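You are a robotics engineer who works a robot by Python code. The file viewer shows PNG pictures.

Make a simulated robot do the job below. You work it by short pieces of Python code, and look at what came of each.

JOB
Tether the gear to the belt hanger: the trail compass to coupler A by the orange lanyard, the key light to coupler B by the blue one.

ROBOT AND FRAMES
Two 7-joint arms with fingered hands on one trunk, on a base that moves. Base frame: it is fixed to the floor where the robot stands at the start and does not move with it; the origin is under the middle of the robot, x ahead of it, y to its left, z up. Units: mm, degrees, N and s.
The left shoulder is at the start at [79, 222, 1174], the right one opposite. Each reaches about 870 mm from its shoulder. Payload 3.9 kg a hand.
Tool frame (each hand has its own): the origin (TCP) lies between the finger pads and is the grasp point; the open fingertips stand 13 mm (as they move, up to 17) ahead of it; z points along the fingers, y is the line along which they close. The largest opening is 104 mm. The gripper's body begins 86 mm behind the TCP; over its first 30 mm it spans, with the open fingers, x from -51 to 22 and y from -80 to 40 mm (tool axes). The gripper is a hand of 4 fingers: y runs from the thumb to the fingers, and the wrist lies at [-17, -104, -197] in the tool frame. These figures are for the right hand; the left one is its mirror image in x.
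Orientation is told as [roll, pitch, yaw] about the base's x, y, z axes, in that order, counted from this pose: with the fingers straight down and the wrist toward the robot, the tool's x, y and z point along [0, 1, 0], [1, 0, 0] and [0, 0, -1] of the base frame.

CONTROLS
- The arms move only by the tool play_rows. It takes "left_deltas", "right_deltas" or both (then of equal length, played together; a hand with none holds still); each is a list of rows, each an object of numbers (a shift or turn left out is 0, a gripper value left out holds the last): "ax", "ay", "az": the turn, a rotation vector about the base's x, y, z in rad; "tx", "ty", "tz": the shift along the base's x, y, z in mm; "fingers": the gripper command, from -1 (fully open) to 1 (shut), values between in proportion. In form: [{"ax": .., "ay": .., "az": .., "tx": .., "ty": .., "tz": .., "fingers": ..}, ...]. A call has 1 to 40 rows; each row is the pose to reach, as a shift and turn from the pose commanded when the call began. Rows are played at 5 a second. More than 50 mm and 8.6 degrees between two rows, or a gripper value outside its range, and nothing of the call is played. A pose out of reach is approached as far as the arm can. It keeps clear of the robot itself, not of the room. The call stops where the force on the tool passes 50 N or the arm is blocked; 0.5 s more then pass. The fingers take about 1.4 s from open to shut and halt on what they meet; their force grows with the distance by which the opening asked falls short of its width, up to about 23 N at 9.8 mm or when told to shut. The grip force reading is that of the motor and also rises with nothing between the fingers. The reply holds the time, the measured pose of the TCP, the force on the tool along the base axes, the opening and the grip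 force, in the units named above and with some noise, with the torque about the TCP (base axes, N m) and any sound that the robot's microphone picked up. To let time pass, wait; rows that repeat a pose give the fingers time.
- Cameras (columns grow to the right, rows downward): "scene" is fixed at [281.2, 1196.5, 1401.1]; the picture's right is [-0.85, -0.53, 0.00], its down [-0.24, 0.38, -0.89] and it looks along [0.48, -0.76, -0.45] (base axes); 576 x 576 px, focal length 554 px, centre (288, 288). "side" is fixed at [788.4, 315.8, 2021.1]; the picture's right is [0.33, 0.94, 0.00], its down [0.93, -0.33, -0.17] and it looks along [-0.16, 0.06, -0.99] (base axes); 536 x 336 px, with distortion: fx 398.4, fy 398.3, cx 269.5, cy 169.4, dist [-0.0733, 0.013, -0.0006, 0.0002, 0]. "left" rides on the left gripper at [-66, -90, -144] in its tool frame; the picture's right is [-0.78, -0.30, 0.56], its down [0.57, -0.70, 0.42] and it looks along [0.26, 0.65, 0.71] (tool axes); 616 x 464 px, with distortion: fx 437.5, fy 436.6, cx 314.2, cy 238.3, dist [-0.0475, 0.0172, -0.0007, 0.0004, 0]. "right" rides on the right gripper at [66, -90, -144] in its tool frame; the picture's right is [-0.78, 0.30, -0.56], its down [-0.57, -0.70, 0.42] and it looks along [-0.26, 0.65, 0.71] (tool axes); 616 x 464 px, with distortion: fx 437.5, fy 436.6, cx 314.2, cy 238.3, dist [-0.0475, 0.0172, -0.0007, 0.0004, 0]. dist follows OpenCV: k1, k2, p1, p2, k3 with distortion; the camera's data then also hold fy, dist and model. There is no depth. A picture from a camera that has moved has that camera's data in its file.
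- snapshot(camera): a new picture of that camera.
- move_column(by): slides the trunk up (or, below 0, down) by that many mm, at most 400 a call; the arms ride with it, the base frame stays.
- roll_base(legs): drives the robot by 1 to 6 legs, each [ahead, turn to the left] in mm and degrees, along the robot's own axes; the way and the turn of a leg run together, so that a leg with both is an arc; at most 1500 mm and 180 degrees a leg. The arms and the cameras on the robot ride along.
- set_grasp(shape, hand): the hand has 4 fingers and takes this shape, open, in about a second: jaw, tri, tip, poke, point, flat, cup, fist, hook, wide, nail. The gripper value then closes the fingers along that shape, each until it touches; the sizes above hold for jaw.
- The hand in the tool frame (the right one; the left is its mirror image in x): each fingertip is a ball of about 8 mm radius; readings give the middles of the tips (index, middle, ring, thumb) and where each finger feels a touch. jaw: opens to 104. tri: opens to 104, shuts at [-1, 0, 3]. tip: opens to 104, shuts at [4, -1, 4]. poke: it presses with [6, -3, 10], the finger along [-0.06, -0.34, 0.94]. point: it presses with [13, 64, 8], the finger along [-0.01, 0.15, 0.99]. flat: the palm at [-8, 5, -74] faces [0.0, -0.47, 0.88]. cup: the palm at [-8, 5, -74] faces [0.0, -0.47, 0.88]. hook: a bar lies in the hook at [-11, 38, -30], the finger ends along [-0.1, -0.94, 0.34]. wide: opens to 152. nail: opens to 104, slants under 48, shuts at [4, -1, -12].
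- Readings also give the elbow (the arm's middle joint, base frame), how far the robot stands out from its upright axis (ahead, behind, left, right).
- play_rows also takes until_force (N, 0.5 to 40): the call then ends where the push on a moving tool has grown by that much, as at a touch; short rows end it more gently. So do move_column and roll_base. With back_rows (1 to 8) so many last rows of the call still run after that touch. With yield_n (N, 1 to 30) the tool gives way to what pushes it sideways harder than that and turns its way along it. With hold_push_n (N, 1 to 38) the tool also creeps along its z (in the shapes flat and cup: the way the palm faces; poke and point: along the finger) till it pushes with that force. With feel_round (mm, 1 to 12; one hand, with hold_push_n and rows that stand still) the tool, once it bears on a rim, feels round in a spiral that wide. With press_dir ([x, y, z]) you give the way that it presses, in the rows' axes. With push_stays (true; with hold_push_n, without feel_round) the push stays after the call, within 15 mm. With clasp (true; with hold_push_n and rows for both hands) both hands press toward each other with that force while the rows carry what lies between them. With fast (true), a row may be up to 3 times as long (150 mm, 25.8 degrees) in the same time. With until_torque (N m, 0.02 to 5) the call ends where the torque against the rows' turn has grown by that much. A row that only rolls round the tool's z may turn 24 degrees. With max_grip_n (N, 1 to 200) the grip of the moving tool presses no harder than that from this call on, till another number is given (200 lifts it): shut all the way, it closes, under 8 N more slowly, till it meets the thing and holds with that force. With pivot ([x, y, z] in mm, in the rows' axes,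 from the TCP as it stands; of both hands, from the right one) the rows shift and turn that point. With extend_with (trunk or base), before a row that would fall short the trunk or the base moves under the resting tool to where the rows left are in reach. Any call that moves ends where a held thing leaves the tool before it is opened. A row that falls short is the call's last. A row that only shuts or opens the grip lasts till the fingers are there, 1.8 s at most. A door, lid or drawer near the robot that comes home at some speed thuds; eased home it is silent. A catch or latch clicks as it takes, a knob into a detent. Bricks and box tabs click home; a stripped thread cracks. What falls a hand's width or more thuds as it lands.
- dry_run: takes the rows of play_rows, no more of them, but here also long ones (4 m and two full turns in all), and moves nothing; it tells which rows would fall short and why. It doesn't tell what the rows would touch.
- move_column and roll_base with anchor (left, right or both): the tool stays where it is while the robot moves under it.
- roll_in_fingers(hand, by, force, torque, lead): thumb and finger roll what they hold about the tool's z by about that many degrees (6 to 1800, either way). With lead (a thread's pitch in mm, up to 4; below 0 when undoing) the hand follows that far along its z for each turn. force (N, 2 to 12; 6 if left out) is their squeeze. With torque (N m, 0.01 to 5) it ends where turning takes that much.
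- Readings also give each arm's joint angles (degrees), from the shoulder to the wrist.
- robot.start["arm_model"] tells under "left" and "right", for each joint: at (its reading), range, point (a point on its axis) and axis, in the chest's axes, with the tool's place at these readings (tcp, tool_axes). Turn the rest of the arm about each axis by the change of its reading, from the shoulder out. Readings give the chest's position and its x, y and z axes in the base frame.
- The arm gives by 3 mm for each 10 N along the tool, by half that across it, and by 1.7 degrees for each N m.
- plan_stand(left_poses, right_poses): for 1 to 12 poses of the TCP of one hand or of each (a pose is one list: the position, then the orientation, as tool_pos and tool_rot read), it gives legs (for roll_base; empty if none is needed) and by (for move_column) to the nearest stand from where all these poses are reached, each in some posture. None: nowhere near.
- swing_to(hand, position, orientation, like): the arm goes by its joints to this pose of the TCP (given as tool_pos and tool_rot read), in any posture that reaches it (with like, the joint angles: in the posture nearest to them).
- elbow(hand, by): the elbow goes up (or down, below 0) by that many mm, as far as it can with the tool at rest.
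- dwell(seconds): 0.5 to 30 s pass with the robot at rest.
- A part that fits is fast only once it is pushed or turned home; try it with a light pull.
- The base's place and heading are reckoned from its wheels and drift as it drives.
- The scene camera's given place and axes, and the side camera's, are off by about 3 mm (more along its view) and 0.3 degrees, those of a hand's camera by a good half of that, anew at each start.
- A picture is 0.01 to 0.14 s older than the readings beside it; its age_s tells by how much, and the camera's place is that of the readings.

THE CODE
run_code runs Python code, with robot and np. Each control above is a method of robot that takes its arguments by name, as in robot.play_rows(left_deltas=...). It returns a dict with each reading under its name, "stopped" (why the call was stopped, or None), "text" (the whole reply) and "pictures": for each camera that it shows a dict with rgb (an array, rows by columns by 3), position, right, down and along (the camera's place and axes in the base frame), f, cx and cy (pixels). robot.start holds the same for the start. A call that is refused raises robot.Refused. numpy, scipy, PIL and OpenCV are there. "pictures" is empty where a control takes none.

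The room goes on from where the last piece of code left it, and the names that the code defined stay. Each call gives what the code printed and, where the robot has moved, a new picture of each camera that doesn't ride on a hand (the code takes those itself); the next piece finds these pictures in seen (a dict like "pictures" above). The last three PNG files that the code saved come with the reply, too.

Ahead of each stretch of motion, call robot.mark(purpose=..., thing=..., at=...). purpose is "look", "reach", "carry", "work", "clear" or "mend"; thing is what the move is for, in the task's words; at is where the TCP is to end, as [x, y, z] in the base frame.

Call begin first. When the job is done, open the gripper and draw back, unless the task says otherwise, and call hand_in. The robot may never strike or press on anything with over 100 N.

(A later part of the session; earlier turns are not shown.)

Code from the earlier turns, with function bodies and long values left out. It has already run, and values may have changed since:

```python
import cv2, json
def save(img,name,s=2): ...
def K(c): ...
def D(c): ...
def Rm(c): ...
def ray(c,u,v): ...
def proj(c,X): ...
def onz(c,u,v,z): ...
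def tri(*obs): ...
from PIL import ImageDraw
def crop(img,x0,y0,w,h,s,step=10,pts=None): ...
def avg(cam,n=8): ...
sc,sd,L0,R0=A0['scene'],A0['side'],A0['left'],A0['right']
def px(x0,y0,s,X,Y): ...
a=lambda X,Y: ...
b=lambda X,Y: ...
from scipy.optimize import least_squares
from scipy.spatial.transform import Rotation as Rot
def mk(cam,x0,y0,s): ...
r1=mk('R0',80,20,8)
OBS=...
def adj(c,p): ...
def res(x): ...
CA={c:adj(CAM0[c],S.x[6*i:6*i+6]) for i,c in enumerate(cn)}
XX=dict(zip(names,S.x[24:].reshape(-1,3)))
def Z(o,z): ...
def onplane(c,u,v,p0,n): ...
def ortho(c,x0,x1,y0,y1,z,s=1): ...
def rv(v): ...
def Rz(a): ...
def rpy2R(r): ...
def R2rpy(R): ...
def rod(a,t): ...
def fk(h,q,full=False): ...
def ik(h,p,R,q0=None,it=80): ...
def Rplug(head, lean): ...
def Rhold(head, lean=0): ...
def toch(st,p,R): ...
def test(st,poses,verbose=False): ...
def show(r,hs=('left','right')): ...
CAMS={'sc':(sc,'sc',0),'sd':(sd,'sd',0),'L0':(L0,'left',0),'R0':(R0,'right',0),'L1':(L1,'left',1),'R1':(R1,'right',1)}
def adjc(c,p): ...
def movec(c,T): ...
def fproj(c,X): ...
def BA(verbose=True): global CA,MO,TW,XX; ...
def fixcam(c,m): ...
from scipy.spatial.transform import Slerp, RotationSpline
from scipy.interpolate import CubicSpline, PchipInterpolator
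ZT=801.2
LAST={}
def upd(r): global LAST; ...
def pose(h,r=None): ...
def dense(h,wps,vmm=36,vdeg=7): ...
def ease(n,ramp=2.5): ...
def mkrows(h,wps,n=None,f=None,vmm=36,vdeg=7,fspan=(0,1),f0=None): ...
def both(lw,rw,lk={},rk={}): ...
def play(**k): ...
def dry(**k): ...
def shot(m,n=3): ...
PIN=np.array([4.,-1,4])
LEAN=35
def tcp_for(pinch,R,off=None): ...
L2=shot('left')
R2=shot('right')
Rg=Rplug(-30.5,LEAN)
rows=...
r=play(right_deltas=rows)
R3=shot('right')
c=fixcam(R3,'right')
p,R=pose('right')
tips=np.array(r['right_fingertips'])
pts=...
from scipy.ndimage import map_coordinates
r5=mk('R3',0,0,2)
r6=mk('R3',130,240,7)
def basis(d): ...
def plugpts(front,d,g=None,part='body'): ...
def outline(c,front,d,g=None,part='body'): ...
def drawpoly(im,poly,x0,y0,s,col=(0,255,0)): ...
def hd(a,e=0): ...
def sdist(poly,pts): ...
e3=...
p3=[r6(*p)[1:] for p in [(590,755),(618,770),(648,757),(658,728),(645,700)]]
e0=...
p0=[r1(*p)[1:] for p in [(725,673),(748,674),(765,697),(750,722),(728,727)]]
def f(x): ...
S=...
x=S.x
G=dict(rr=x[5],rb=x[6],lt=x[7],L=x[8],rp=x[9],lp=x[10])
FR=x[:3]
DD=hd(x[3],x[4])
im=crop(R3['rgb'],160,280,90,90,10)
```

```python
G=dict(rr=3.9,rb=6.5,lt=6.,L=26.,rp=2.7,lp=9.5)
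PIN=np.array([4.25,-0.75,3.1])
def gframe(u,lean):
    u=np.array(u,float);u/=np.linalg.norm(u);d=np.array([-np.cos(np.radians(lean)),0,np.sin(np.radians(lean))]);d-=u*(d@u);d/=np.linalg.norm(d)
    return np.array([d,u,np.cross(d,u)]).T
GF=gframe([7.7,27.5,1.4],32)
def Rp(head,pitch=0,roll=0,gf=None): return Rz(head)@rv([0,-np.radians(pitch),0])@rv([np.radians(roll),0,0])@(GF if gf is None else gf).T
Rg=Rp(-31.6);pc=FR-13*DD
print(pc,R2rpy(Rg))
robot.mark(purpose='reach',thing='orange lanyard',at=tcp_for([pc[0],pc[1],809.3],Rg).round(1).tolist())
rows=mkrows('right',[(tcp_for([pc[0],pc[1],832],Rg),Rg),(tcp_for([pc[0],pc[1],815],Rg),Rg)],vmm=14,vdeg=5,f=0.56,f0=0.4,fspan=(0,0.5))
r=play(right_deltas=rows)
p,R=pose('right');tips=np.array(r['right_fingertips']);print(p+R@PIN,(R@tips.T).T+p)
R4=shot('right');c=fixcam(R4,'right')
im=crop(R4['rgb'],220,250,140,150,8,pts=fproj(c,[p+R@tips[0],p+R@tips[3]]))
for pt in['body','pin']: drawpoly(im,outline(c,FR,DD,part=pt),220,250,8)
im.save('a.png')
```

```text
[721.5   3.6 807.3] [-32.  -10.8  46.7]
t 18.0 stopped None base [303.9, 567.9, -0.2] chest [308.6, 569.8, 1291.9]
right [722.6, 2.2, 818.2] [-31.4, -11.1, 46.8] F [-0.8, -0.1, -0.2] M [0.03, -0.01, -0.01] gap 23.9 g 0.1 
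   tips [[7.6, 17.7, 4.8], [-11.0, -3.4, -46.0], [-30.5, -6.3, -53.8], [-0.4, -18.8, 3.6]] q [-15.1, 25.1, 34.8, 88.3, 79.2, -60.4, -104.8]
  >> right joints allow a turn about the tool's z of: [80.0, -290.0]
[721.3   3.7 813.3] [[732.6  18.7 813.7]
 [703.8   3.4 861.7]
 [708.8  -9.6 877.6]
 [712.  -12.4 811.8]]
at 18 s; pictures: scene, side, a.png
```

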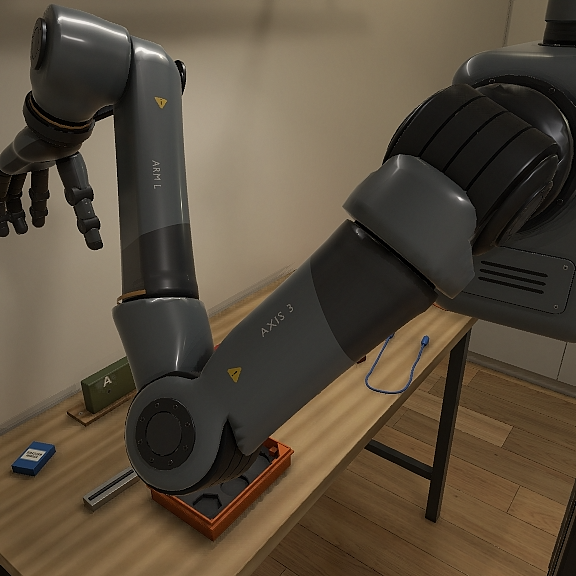

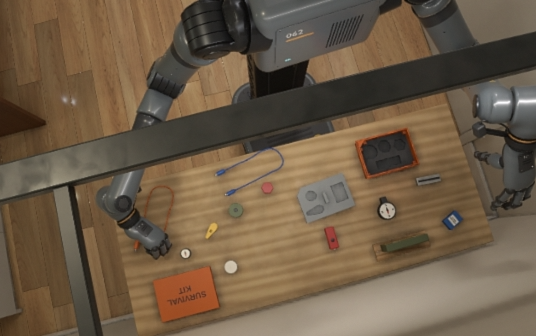

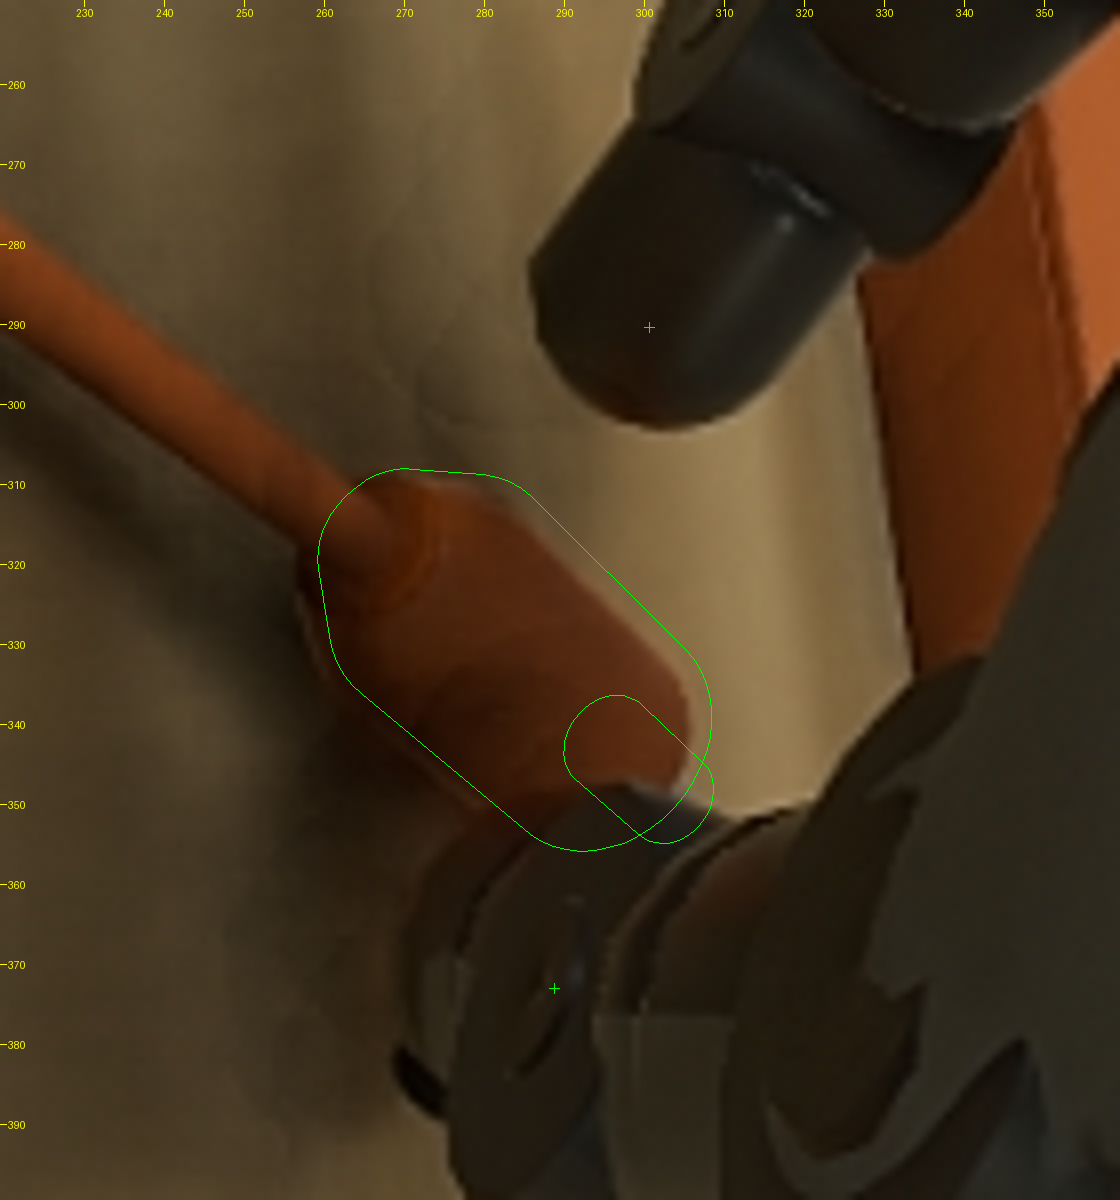

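```python
CIT={}
for h,c0 in [('left',L0),('right',R0)]:
    p,R=np.array(robot.start[h+'_tool_pos']),rpy2R(robot.start[h+'_tool_rot'])
    CIT[h]=(R.T@(c0['position']-p),R.T@Rm(c0).T); print(h,CIT[h][0],np.round(CIT[h][1].T*1000))
def toolof(c,h):
    R=Rm(c).T@CIT[h][1].T; U,_,V=np.linalg.svd(R);R=U@V; return c['position']-R@CIT[h][0],R
p,R=toolof(R4,'right');print(p,R2rpy(R),pose('right')[0])
r=play(right_deltas=[dict(tz=-1.5*i) for i in range(1,7)],until_force=2.0)
p,R=pose('right');tips=np.array(r['right_fingertips']);print(p+R@PIN,(R@tips.T).T+p)
R5=shot('right');c=fixcam(R5,'right');print(toolof(R5,'right')[0])
im=crop(R5['rgb'],220,250,140,150,8,pts=fproj(c,[p+R@tips[0],p+R@tips[3]]))
for pt in['body','pin']: drawpoly(im,outline(c,FR,DD,part=pt),220,250,8)
im.save('a.png')
```

```text
left [ -65.6  -90.7 -144.2] [[-777. -297.  556.]
 [ 572. -702.  425.]
 [ 264.  648.  715.]]
right [  66.8  -90.1 -142.8] [[-777.  296. -555.]
 [-572. -701.  427.]
 [-263.  649.  714.]]
[722.5   2.8 820.7] [-31.5 -11.1  46.7] [722.6   2.2 818.2]
t 19.3 stopped stopped in row 4 (right hand): the force on the tool changed by as much as was asked; the commanded pose now lies on the row's line, as far along as the tool got base [303.9, 567.9, -0.2] chest [308.4, 570.2, 1292.0]
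right [723.9, 2.9, 818.0] [-31.4, -11.1, 46.9] F [0.7, 0.7, 1.0] M [0.0, -0.02, 0.0] gap 22.5 g 0.1 
   tips [[7.6, 17.7, 4.8], [-11.0, -3.4, -46.0], [-30.5, -6.3, -53.8], [-0.5, -19.9, 2.6]] q [-14.9, 25.1, 34.7, 88.0, 79.2, -60.3, -105.1]
  >> right_touch: [-, -, -, [2.9, -22.5, 13.4]] | right joints allow a turn about the tool's z of: [80.0, -290.0] | stopped in row 4 (right hand): the force on the tool changed by as much as was asked; the commanded pose now lies on the row's line, as far along as the tool got
[722.6   4.4 813.1] [[733.9  19.4 813.5]
 [705.1   4.1 861.5]
 [710.1  -8.9 877.4]
 [712.1 -12.3 812.2]]
[723.1   1.5 818.7]
at 19 s; pictures: scene, side, a.png
```

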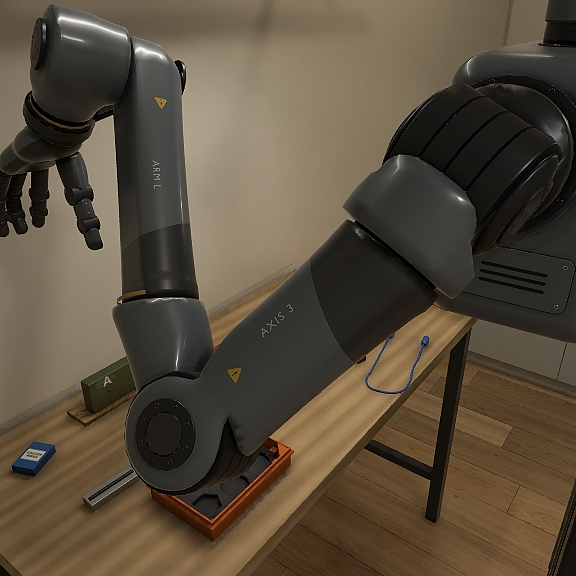

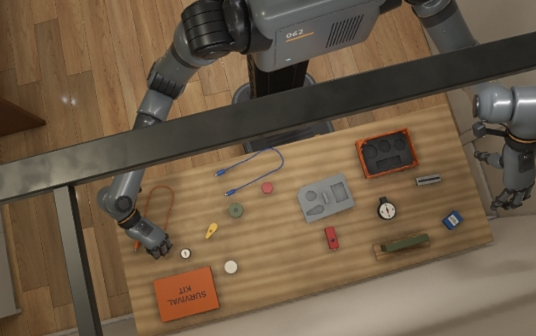

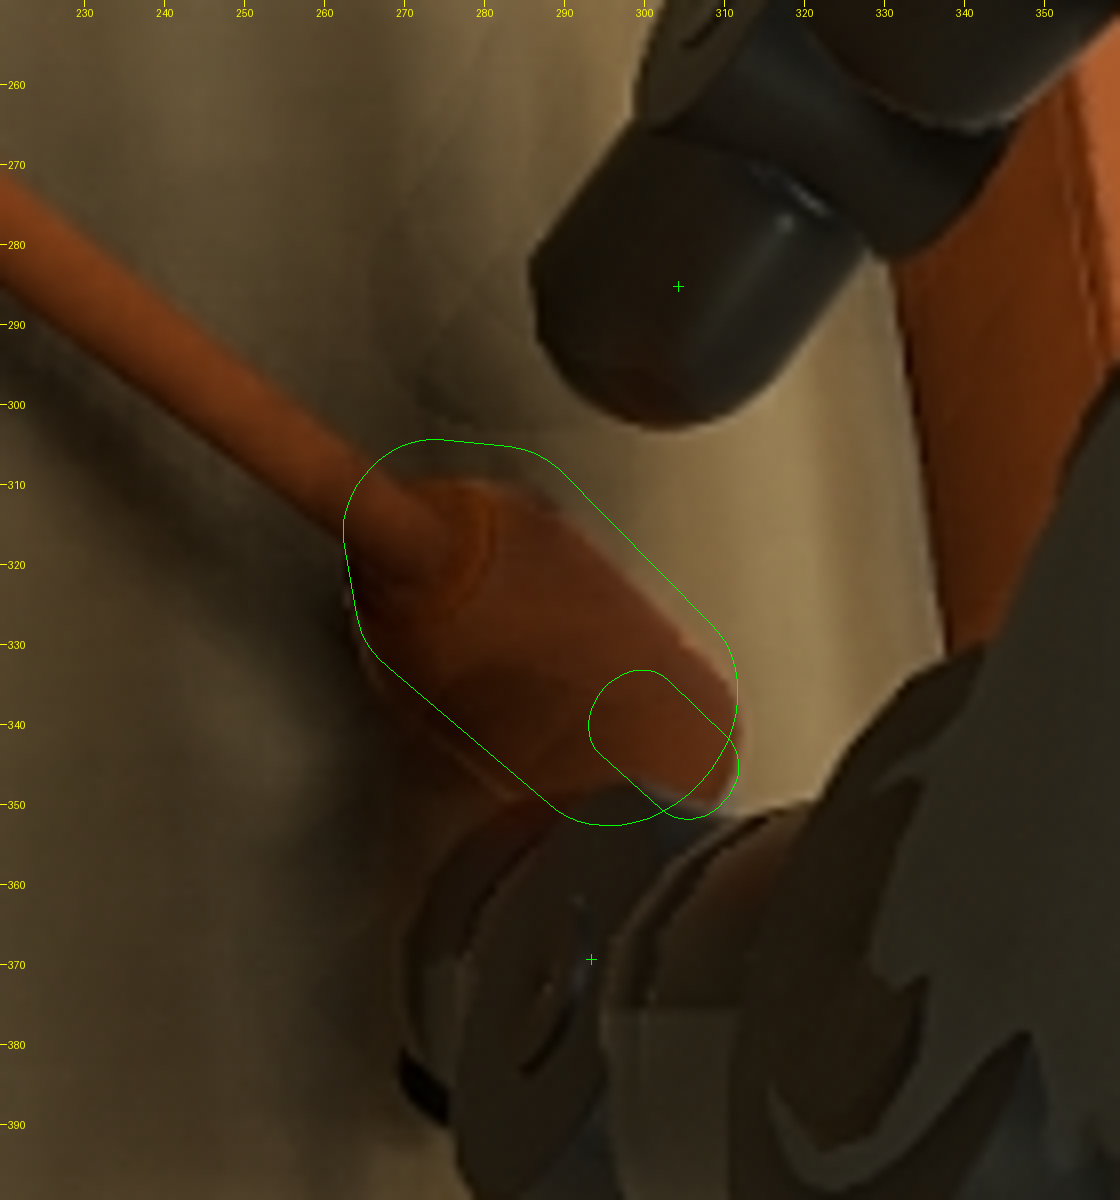

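```python
def toolcam(h,img):
    c=dict(L0 if h=='left' else R0);c['rgb']=img
    c['position']=np.array([-66,-90.3,-143.8]) if h=='left' else np.array([66.2,-90.1,-143.6])
    c['right'],c['down'],c['along']=CIT[h][1].T
    return adjc(c,MO[h])
def gam(img,g=0.55): return (255*(img/255.)**g).astype(np.uint8)
tc=toolcam('right',R5['rgb'])
p,R=pose('right');fr=R.T@(FR-p);dd=R.T@DD;nn=R.T@[0,0,1.]
print(fr,dd*100,nn*100)
im=crop(gam(R5['rgb']),240,260,100,140,9,pts=fproj(tc,[[7.6,17.7,4.8],[-.5,-19.4,3],[2.9,-22.5,13.4]]))
for pt in['body','pin']: drawpoly(im,outline(tc,fr,dd,part=pt),240,260,9)
im.save('a.png')
```

```text
[-3.4 -0.6 14.7] [-81.7  19.6  54.3] [-51.1  19.3 -83.8]
at 19 s; pictures: a.png
```

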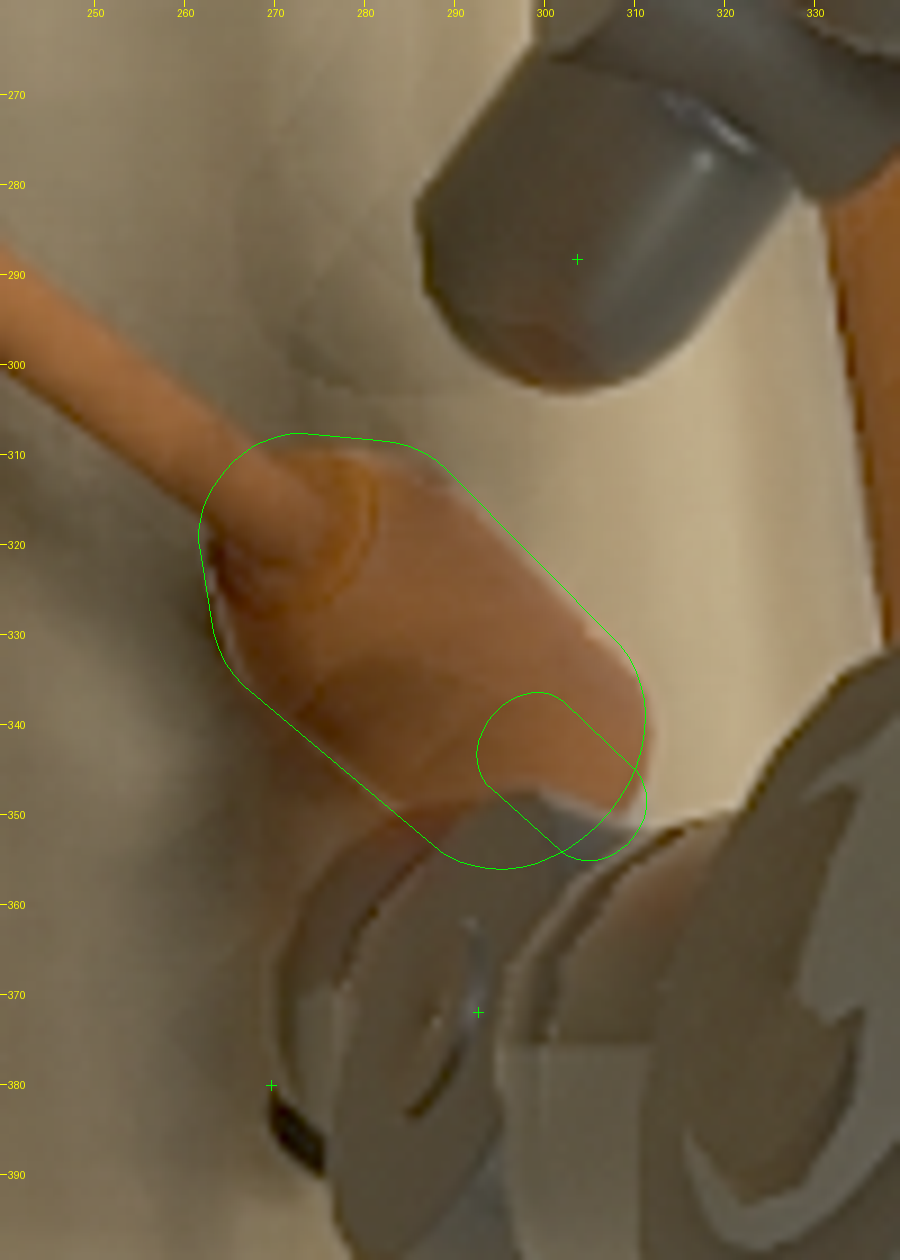

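```python
p,R=pose('right'); nail=R@np.array([2.9,-22.5,13.4]); U=np.cross([0,0,1],DD)
sh=-3.0*U-1.0*DD
rows=[]
for a in [.35,.7,1,1]:
    v=np.radians(-6.5*a)*DD; t=nail-rv(v)@nail+sh*a
    rows.append(dict(tx=t[0],ty=t[1],tz=t[2],ax=v[0],ay=v[1],az=v[2]))
rows=[{k:float(v) for k,v in w.items()} for w in rows]
rows+= [dict(rows[-1],fingers=1.0),dict(rows[-1],fingers=1.0)]
r=play(right_deltas=rows,hold_push_n=2.5,press_dir=[0,0,-1],max_grip_n=14)
p,R=pose('right');tips=np.array(r['right_fingertips']);print((R@tips.T).T+p)
R6=shot('right');tc=toolcam('right',R6['rgb'])
fr=R.T@(FR-p);dd=R.T@DD
im=crop(gam(R6['rgb']),240,260,100,140,9,pts=fproj(tc,tips[[0,3]]))
for pt in['body','pin']: drawpoly(im,outline(tc,fr,dd,part=pt),240,260,9)
im.save('a.png')
```

```text
t 22.0 stopped None base [303.9, 567.9, -0.3] chest [308.3, 570.0, 1292.0]
right [720.8, 2.5, 816.8] [-32.9, -4.6, 47.0] F [-0.7, -0.5, 2.7] M [0.02, 0.01, 0.0] gap 5.5 g 6.9 
   tips [[8.2, 9.6, 4.1], [-11.1, -3.0, -52.8], [-29.7, -7.5, -60.8], [-1.3, -12.0, 1.6]] q [-16.5, 25.0, 31.5, 92.1, 71.5, -57.4, -101.4]
  >> left_mean force: [0.11, -0.14, -0.13] | right_mean force: [0.24, 0.78, 3.03] | right_touch: [[7.4, 6.1, 6.3], -, -, [2.7, -6.0, 4.8]] | right joints allow a turn about the tool's z of: [70.0, -260.0]
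[[724.4  13.1 809.7]
 [701.8  10.6 866.8]
 [706.1  -1.4 883.2]
 [714.1  -7.5 815.2]]
at 22 s; pictures: scene, side, a.png
```

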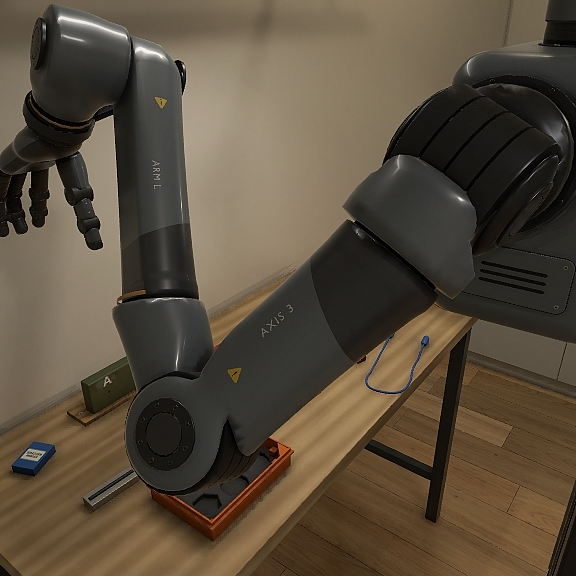

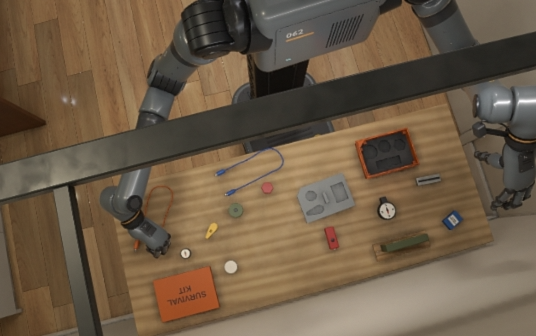

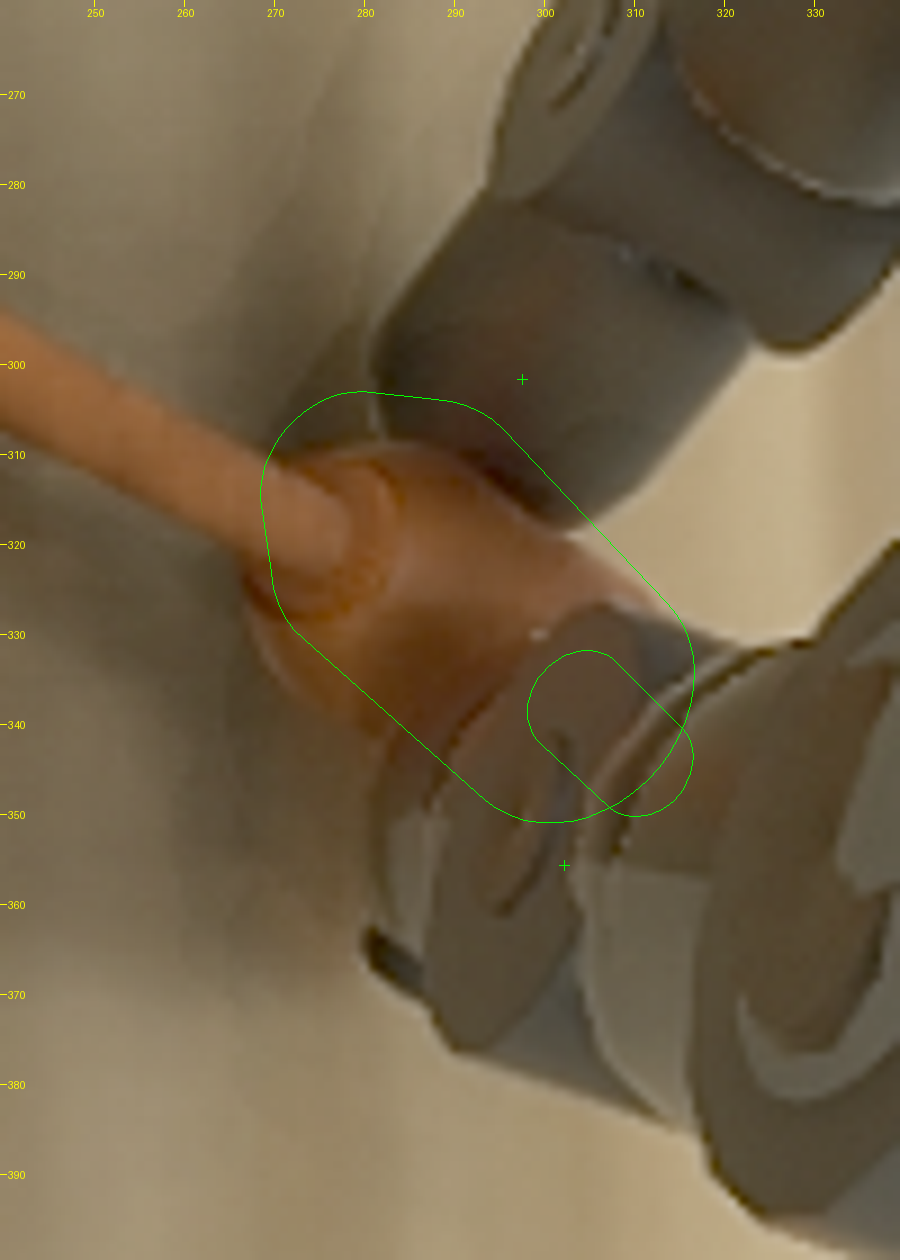

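```python
p,R=pose('right')
robot.mark(purpose='mend',thing='orange lanyard',at=[float(p[0]),float(p[1]),float(p[2]+32)])
rows=[dict(tz=1.0,fingers=0.55),dict(tz=3.0,fingers=0.55),dict(tz=12.,fingers=0.5),dict(tz=24.,fingers=0.4),dict(tz=32.,fingers=0.3)]
r=play(right_deltas=rows)
r=upd(robot.set_grasp(shape='nail',hand='right'));show(r,['right'])
R7=shot('right');c=fixcam(R7,'right')
im=crop(R7['rgb'],0,0,616,464,2,step=20)
for pt in['body','pin']: drawpoly(im,outline(c,FR,DD,part=pt),0,0,2)
im.save('a.png')
im=crop(R7['rgb'],190,280,100,100,10)
for pt in['body','pin']: drawpoly(im,outline(c,FR,DD,part=pt),190,280,10)
im.save('b.png')
```

```text
t 23.5 stopped None base [303.9, 567.9, -0.2] chest [308.6, 569.8, 1291.9]
right [720.4, 1.7, 848.4] [-32.8, -4.6, 47.0] F [1.4, 0.6, -0.4] M [-0.01, -0.01, -0.01] gap 32.9 g 0.0 
   tips [[9.1, 24.3, 4.2], [-11.1, -4.7, -45.7], [-30.0, -7.7, -54.8], [0.0, -26.1, 2.9]] q [-18.2, 26.0, 32.4, 97.5, 70.7, -59.4, -96.6]
  >> right joints allow a turn about the tool's z of: [70.0, -260.0]
t 24.4 stopped None base [303.9, 567.9, -0.2] chest [308.6, 569.8, 1292.0]
right [720.6, 1.6, 848.4] [-33.0, -4.6, 47.0] F [-0.4, 0.3, 0.6] M [0.0, 0.01, 0.01] gap 94.3 g 0.0 
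   tips [[11.7, 54.6, 3.7], [-11.0, -3.2, -46.1], [-30.6, -8.5, -53.8], [0.2, -58.6, 1.3]] q [-18.2, 26.0, 32.4, 97.4, 70.7, -59.4, -96.7]
at 25 s; pictures: scene, side, a.png, b.png
```

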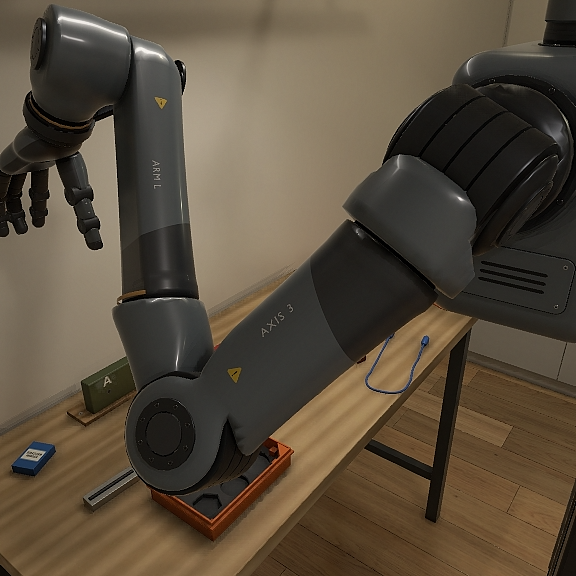

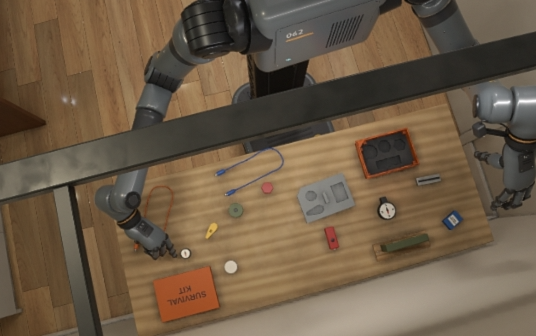

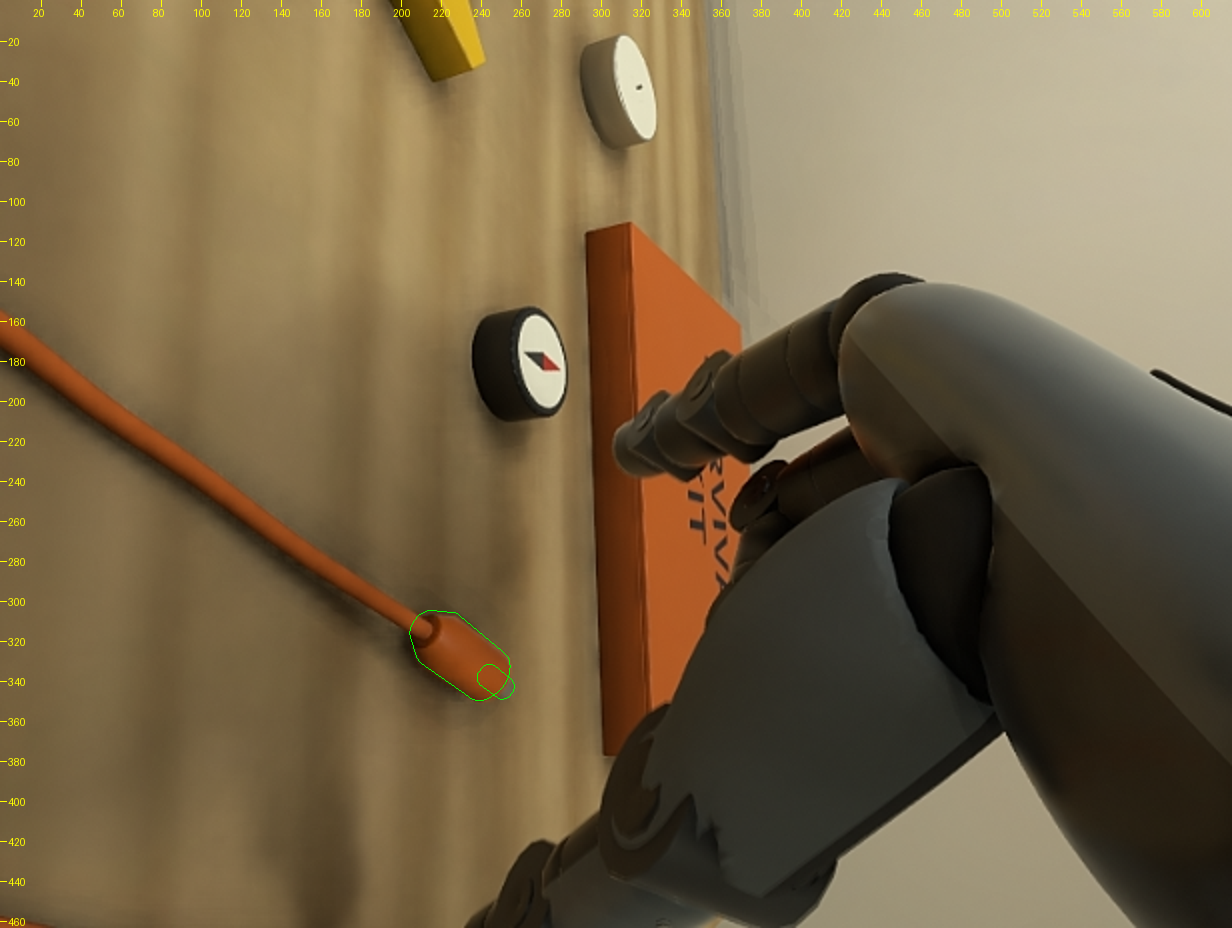

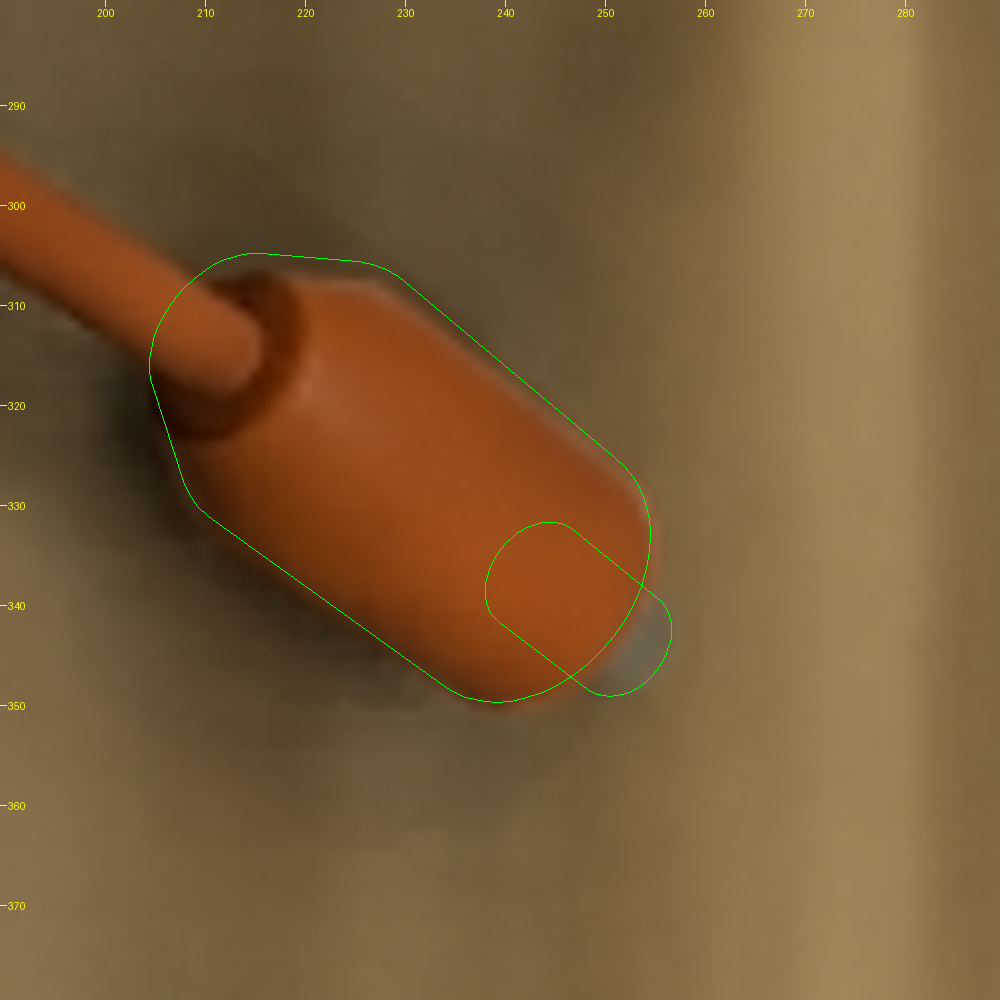

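```python
p,R=pose('right')
Rg=Rp(-31.6)
rows=mkrows('right',[(p+[-3,3,-6],Rg)],n=5,f=0.58)
rows.append(dict(rows[-1]))
r=play(right_deltas=rows)
p,R=pose('right');tips=np.array(r['right_fingertips']);print((R@tips.T).T+p)
R8=shot('right');tc=toolcam('right',R8['rgb'])
crop(gam(R8['rgb']),200,240,220,200,6,pts=fproj(tc,tips[[0,3]])).save('a.png')
```

```text
t 28.8 stopped None base [303.9, 567.9, -0.2] chest [308.6, 569.9, 1292.0]
right [718.3, 4.7, 842.6] [-31.9, -10.9, 46.7] F [0.1, 0.5, 0.6] M [0.02, -0.02, -0.03] gap 25.6 g 3.8 
   tips [[8.9, 18.0, -11.7], [-11.0, -3.2, -46.1], [-30.6, -8.5, -53.8], [0.8, -21.7, -12.6]] q [-17.5, 25.0, 35.3, 93.9, 78.5, -60.8, -101.2]
  >> right joints allow a turn about the tool's z of: [70.0, -280.0]
[[719.7  26.3 851.1]
 [699.4   6.5 886.1]
 [702.8  -8.2 901.7]
 [697.   -7.2 848.6]]
at 29 s; pictures: scene, side, a.png
```

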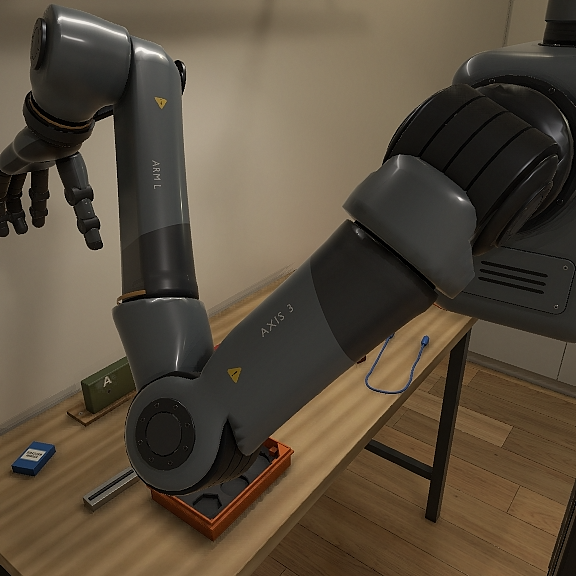

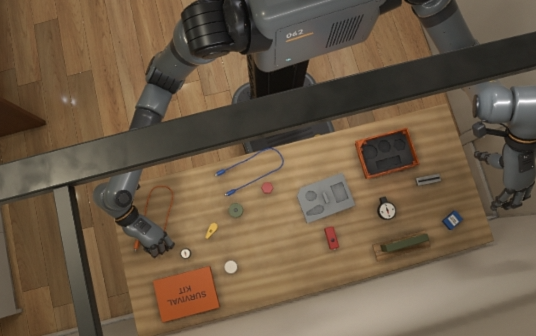

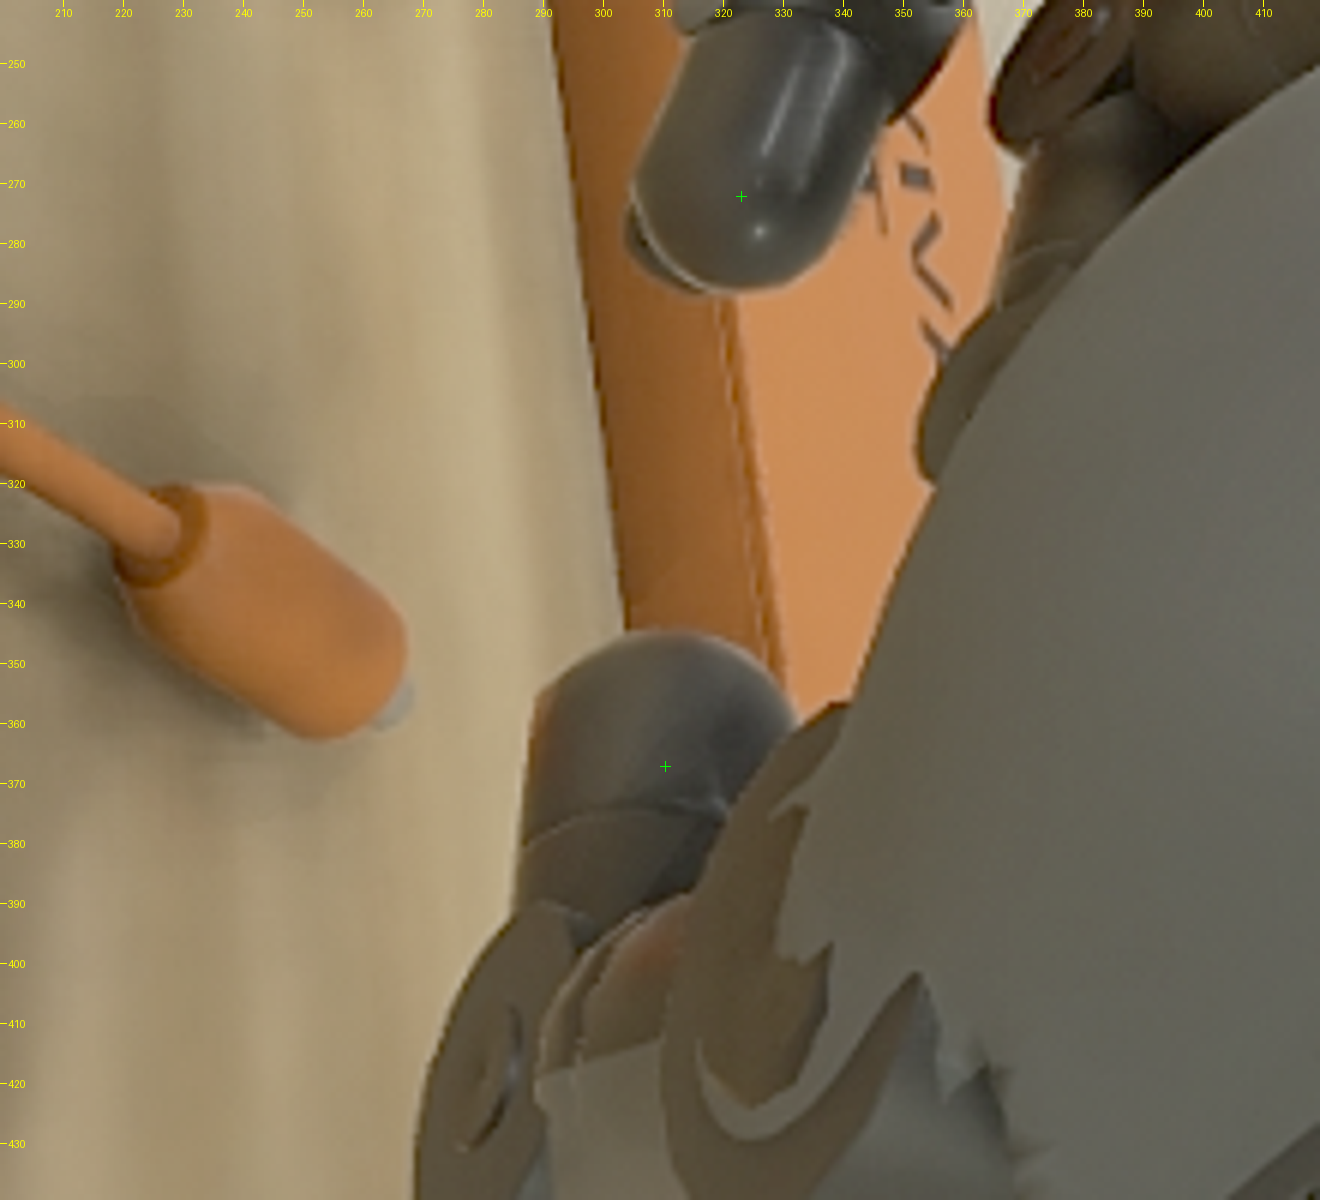

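```python
def chroma(img,col):
    f=img.astype(float)+3;R_,G_,B_=f[...,0],f[...,1],f[...,2]
    return np.log(R_/G_) if col=='o' else np.log(B_/R_)
def edges(ch,poly,rng=4,n=60,thr=0.05):
    P=np.r_[poly,poly[:1]];L=np.r_[0,np.cumsum(np.linalg.norm(np.diff(P,axis=0),axis=1))];t=np.linspace(0,L[-1],n,endpoint=False)
    f=lambda t:np.c_[np.interp(t%L[-1],L,P[:,0]),np.interp(t%L[-1],L,P[:,1])]
    Q=f(t);T=f(t+.7)-f(t-.7);N=np.c_[T[:,1],-T[:,0]];N/=np.linalg.norm(N,axis=1)[:,None];N*=np.sign(((Q-poly.mean(0))*N).sum(1))[:,None]
    s=np.arange(-rng,rng+.01,.25);out=[]
    for q,nn in zip(Q,N):
        v=map_coordinates(ch,[q[1]+s*nn[1],q[0]+s*nn[0]],order=1,mode='nearest');g=v[:-4]-v[4:];i=g.argmax()
        if g[i]>thr and 0<i<len(g)-1: out.append(q+nn*s[i+2])
    return np.array(out)
def nj(f,h=.05): return lambda x:np.array([(f(x+h*e)-f(x-h*e))/(2*h) for e in np.eye(len(x))]).T
def fit_table(c,fr,head,col,z=None,rng=(6,3,2)):
    z=z or ZT+6.4;ch=chroma(c['rgb'],col);x=np.array([fr[0],fr[1],head],float)
    for rg in rng:
        E=edges(ch,outline(c,np.r_[x[:2],z],hd(x[2])),rg)
        f=lambda x:sdist(outline(c,np.r_[x[:2],z],hd(x[2])),E)
        S=least_squares(f,x,jac=nj(f),loss='cauchy',f_scale=.6);x=S.x
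    return np.r_[x[:2],z],x[2],E,np.median(np.abs(S.fun))
for c0 in [R3,R7,R8]:
    c=fixcam(c0,'right');fr,h_,E,e=fit_table(c,FR,-31.6,'o');print(fr,round(h_,1),len(E),round(e,2))
im=crop(R8['rgb'],200,300,90,80,10,pts=E);drawpoly(im,outline(c,fr,hd(h_)),200,300,10,(0,255,255)).save('b.png')
print(toolof(R8,'right')[0],pose('right')[0])
```

```text
[731.8  -3.5 807.6] -31.7 52 0.32
[732.2  -3.5 807.6] -28.9 50 0.52
[732.2  -2.2 807.6] -28.9 46 0.41
[719.5   5.6 842.7] [718.3   4.7 842.6]
at 29 s; pictures: b.png
```

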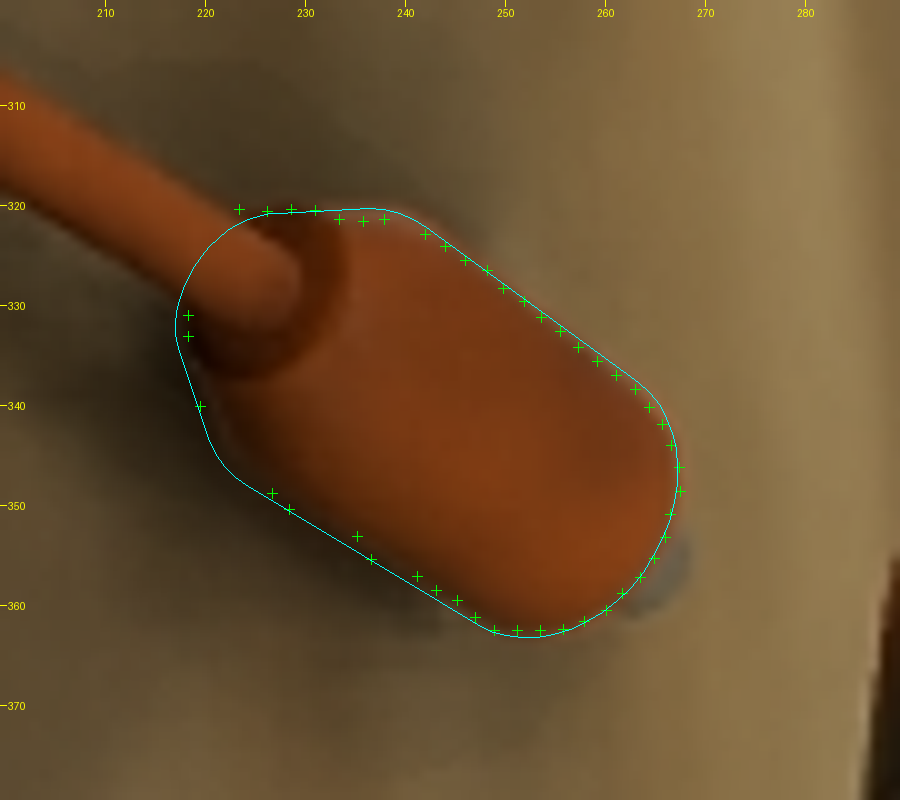

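```python
OVR={}
def upd(r):
    global LAST
    if 'left_tool_pos' in r: LAST=r; OVR.clear()
    return r
def pose(h,r=None):
    if r is None and h in OVR: return OVR[h][0].copy(),OVR[h][1]
    r=r or LAST; return np.array(r[h+'_tool_pos'],float),rpy2R(r[h+'_tool_rot'])
CIT['right']=(np.array([66.2,-90.1,-143.6]),CIT['right'][1]);CIT['left']=(np.array([-66,-90.3,-143.8]),CIT['left'][1])
PIN=np.array([4.5,-1.5,-12.3]);GF=gframe([7.7,27.5,0.6],31)
FR=fr;DD=hd(-29.5);pc=FR-13*DD
OVR['right']=toolof(R8,'right')
Rg=Rp(-29.5,0,-3)
robot.mark(purpose='reach',thing='orange lanyard',at=tcp_for([pc[0],pc[1],810],Rg).round(1).tolist())
rows=mkrows('right',[(tcp_for([pc[0],pc[1],830],Rg),Rg),(tcp_for([pc[0],pc[1],816],Rg),Rg)],vmm=10,vdeg=4)
rows+=[dict(rows[-1],tz=rows[-1]['tz']-1.5*i) for i in range(1,8)]
r=play(right_deltas=rows,until_force=2.5)
p,R=pose('right');tips=np.array(r['right_fingertips']);print((R@tips.T).T+p)
R9=shot('right');tc=toolcam('right',R9['rgb']);print(toolof(R9,'right')[0])
crop(gam(R9['rgb']),230,230,160,220,6,pts=fproj(tc,tips[[0,3]])).save('a.png')
```

```text
t 32.4 stopped stopped in row 13 (right hand): the force on the tool changed by as much as was asked; the commanded pose now lies on the row's line, as far along as the tool got base [303.9, 567.9, -0.2] chest [308.4, 570.1, 1291.9]
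right [728.2, -3.0, 801.4] [-31.4, -6.5, 47.7] F [0.0, 0.6, 1.8] M [0.03, 0.0, -0.01] gap 21.5 g 0.0 
   tips [[8.9, 18.0, -11.7], [-11.0, -3.2, -46.1], [-30.2, -7.6, -53.7], [1.4, -19.6, -12.8]] q [-13.5, 26.6, 31.5, 85.6, 75.2, -58.3, -104.9]
  >> right_touch: [[12.3, 12.2, -3.9], -, -, -] | right joints allow a turn about the tool's z of: [80.0, -280.0] | stopped in row 13 (right hand): the force on the tool changed by as much as was asked; the commanded pose now lies on the row's line, as far along as the tool got
[[729.7  19.  808.8]
 [711.8   0.7 845.8]
 [716.8 -12.3 861.7]
 [708.5 -13.  809.3]]
[729.4  -0.1 801.8]
at 32 s; pictures: scene, side, a.png
```

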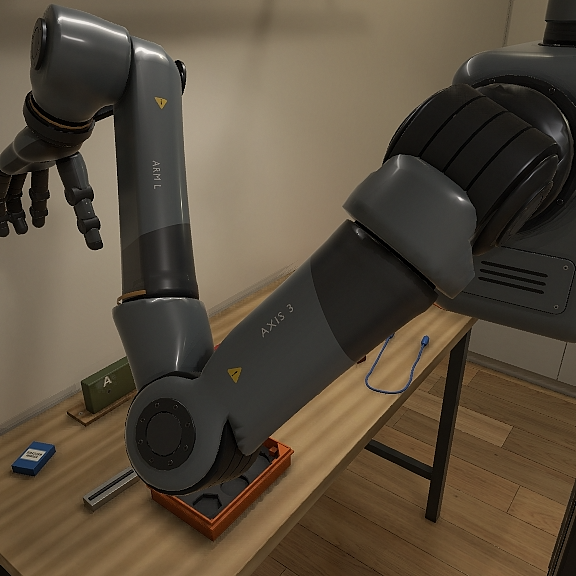

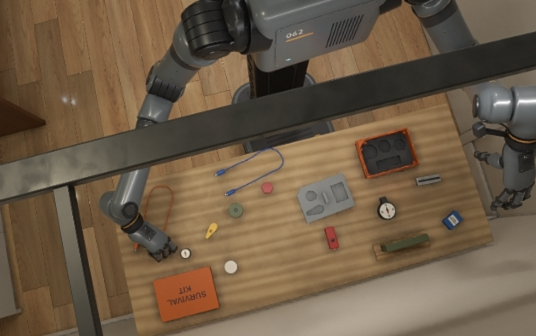

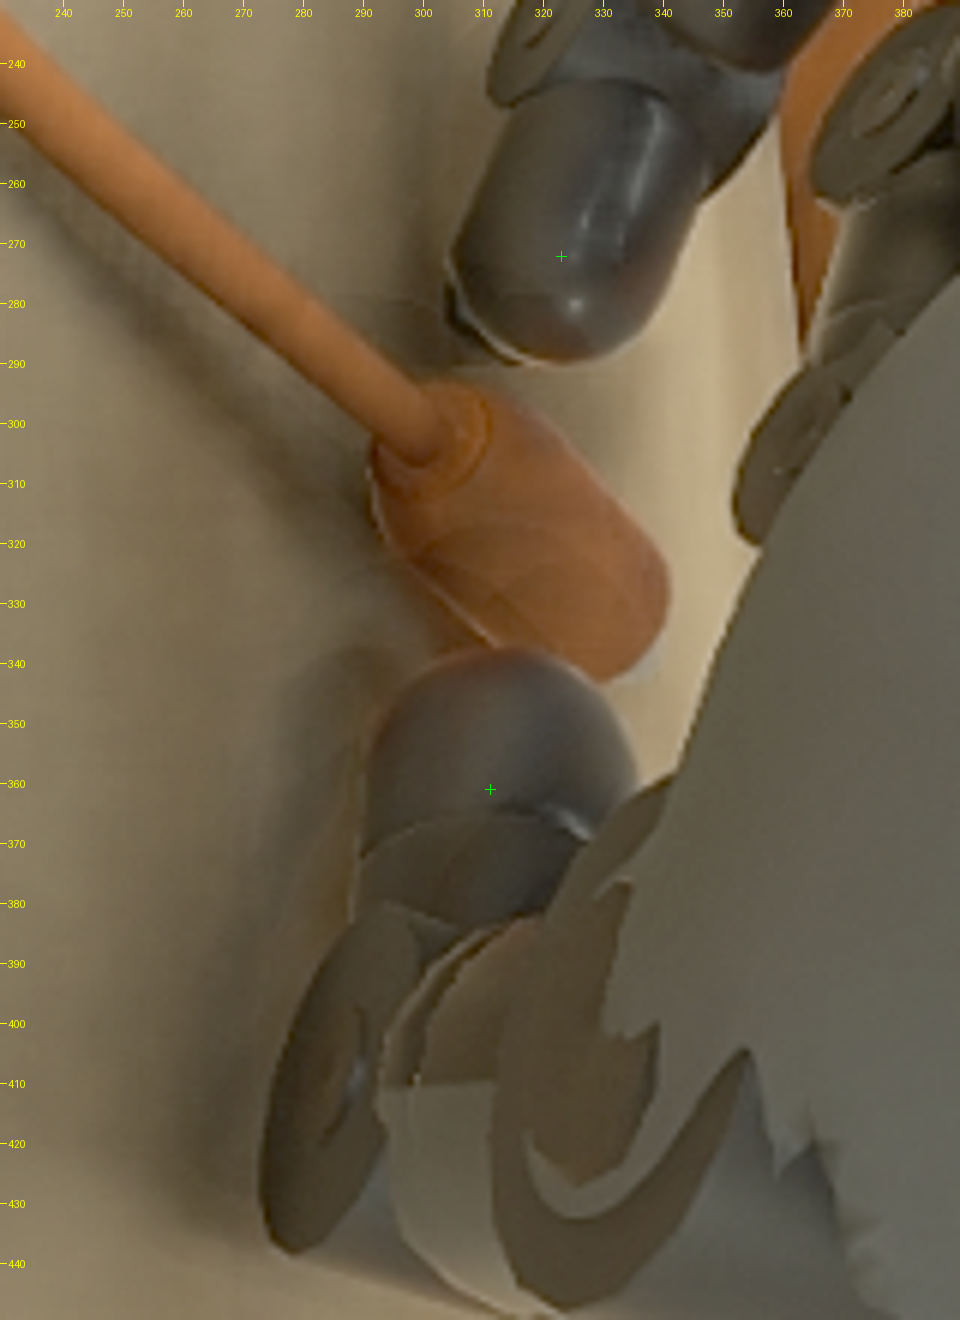

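```python
r=play(right_deltas=[dict(fingers=1.0),dict(fingers=1.0)],hold_push_n=3,press_dir=[0,0,-1],max_grip_n=14)
p,R=pose('right');tips=np.array(r['right_fingertips']);print((R@tips.T).T+p,np.linalg.norm(tips[0]-tips[3]))
R10=shot('right');tc=toolcam('right',R10['rgb']);print(toolof(R10,'right')[0])
crop(gam(R10['rgb']),260,260,110,130,10,pts=fproj(tc,tips[[0,3]])).save('a.png')
```

```text
t 34.5 stopped None base [303.9, 567.9, -0.2] chest [308.3, 570.4, 1292.0]
right [728.1, -2.8, 801.2] [-31.5, -6.5, 47.5] F [-0.2, -0.4, 3.7] M [0.05, 0.03, 0.0] gap 8.0 g 14.1 
   tips [[8.1, 9.0, -12.2], [-11.8, -2.9, -56.1], [-30.1, -6.4, -63.9], [-0.9, -13.4, -14.0]] q [-13.5, 26.6, 31.5, 85.5, 75.3, -58.3, -105.0]
  >> left_mean force: [-0.06, -0.12, -0.45] | right_mean force: [-0.43, 0.58, 3.35] | right_touch: [[6.0, 4.2, -7.5], -, -, [0.9, -8.2, -11.4]] | right joints allow a turn about the tool's z of: [80.0, -280.0]
[[723.9  12.3 808.3]
 [707.8   3.6 854.5]
 [712.7  -8.1 870.2]
 [713.3  -9.2 812. ]] 24.20743687382041
[729.3  -0.1 801.6]
at 34 s; pictures: scene, side, a.png
```

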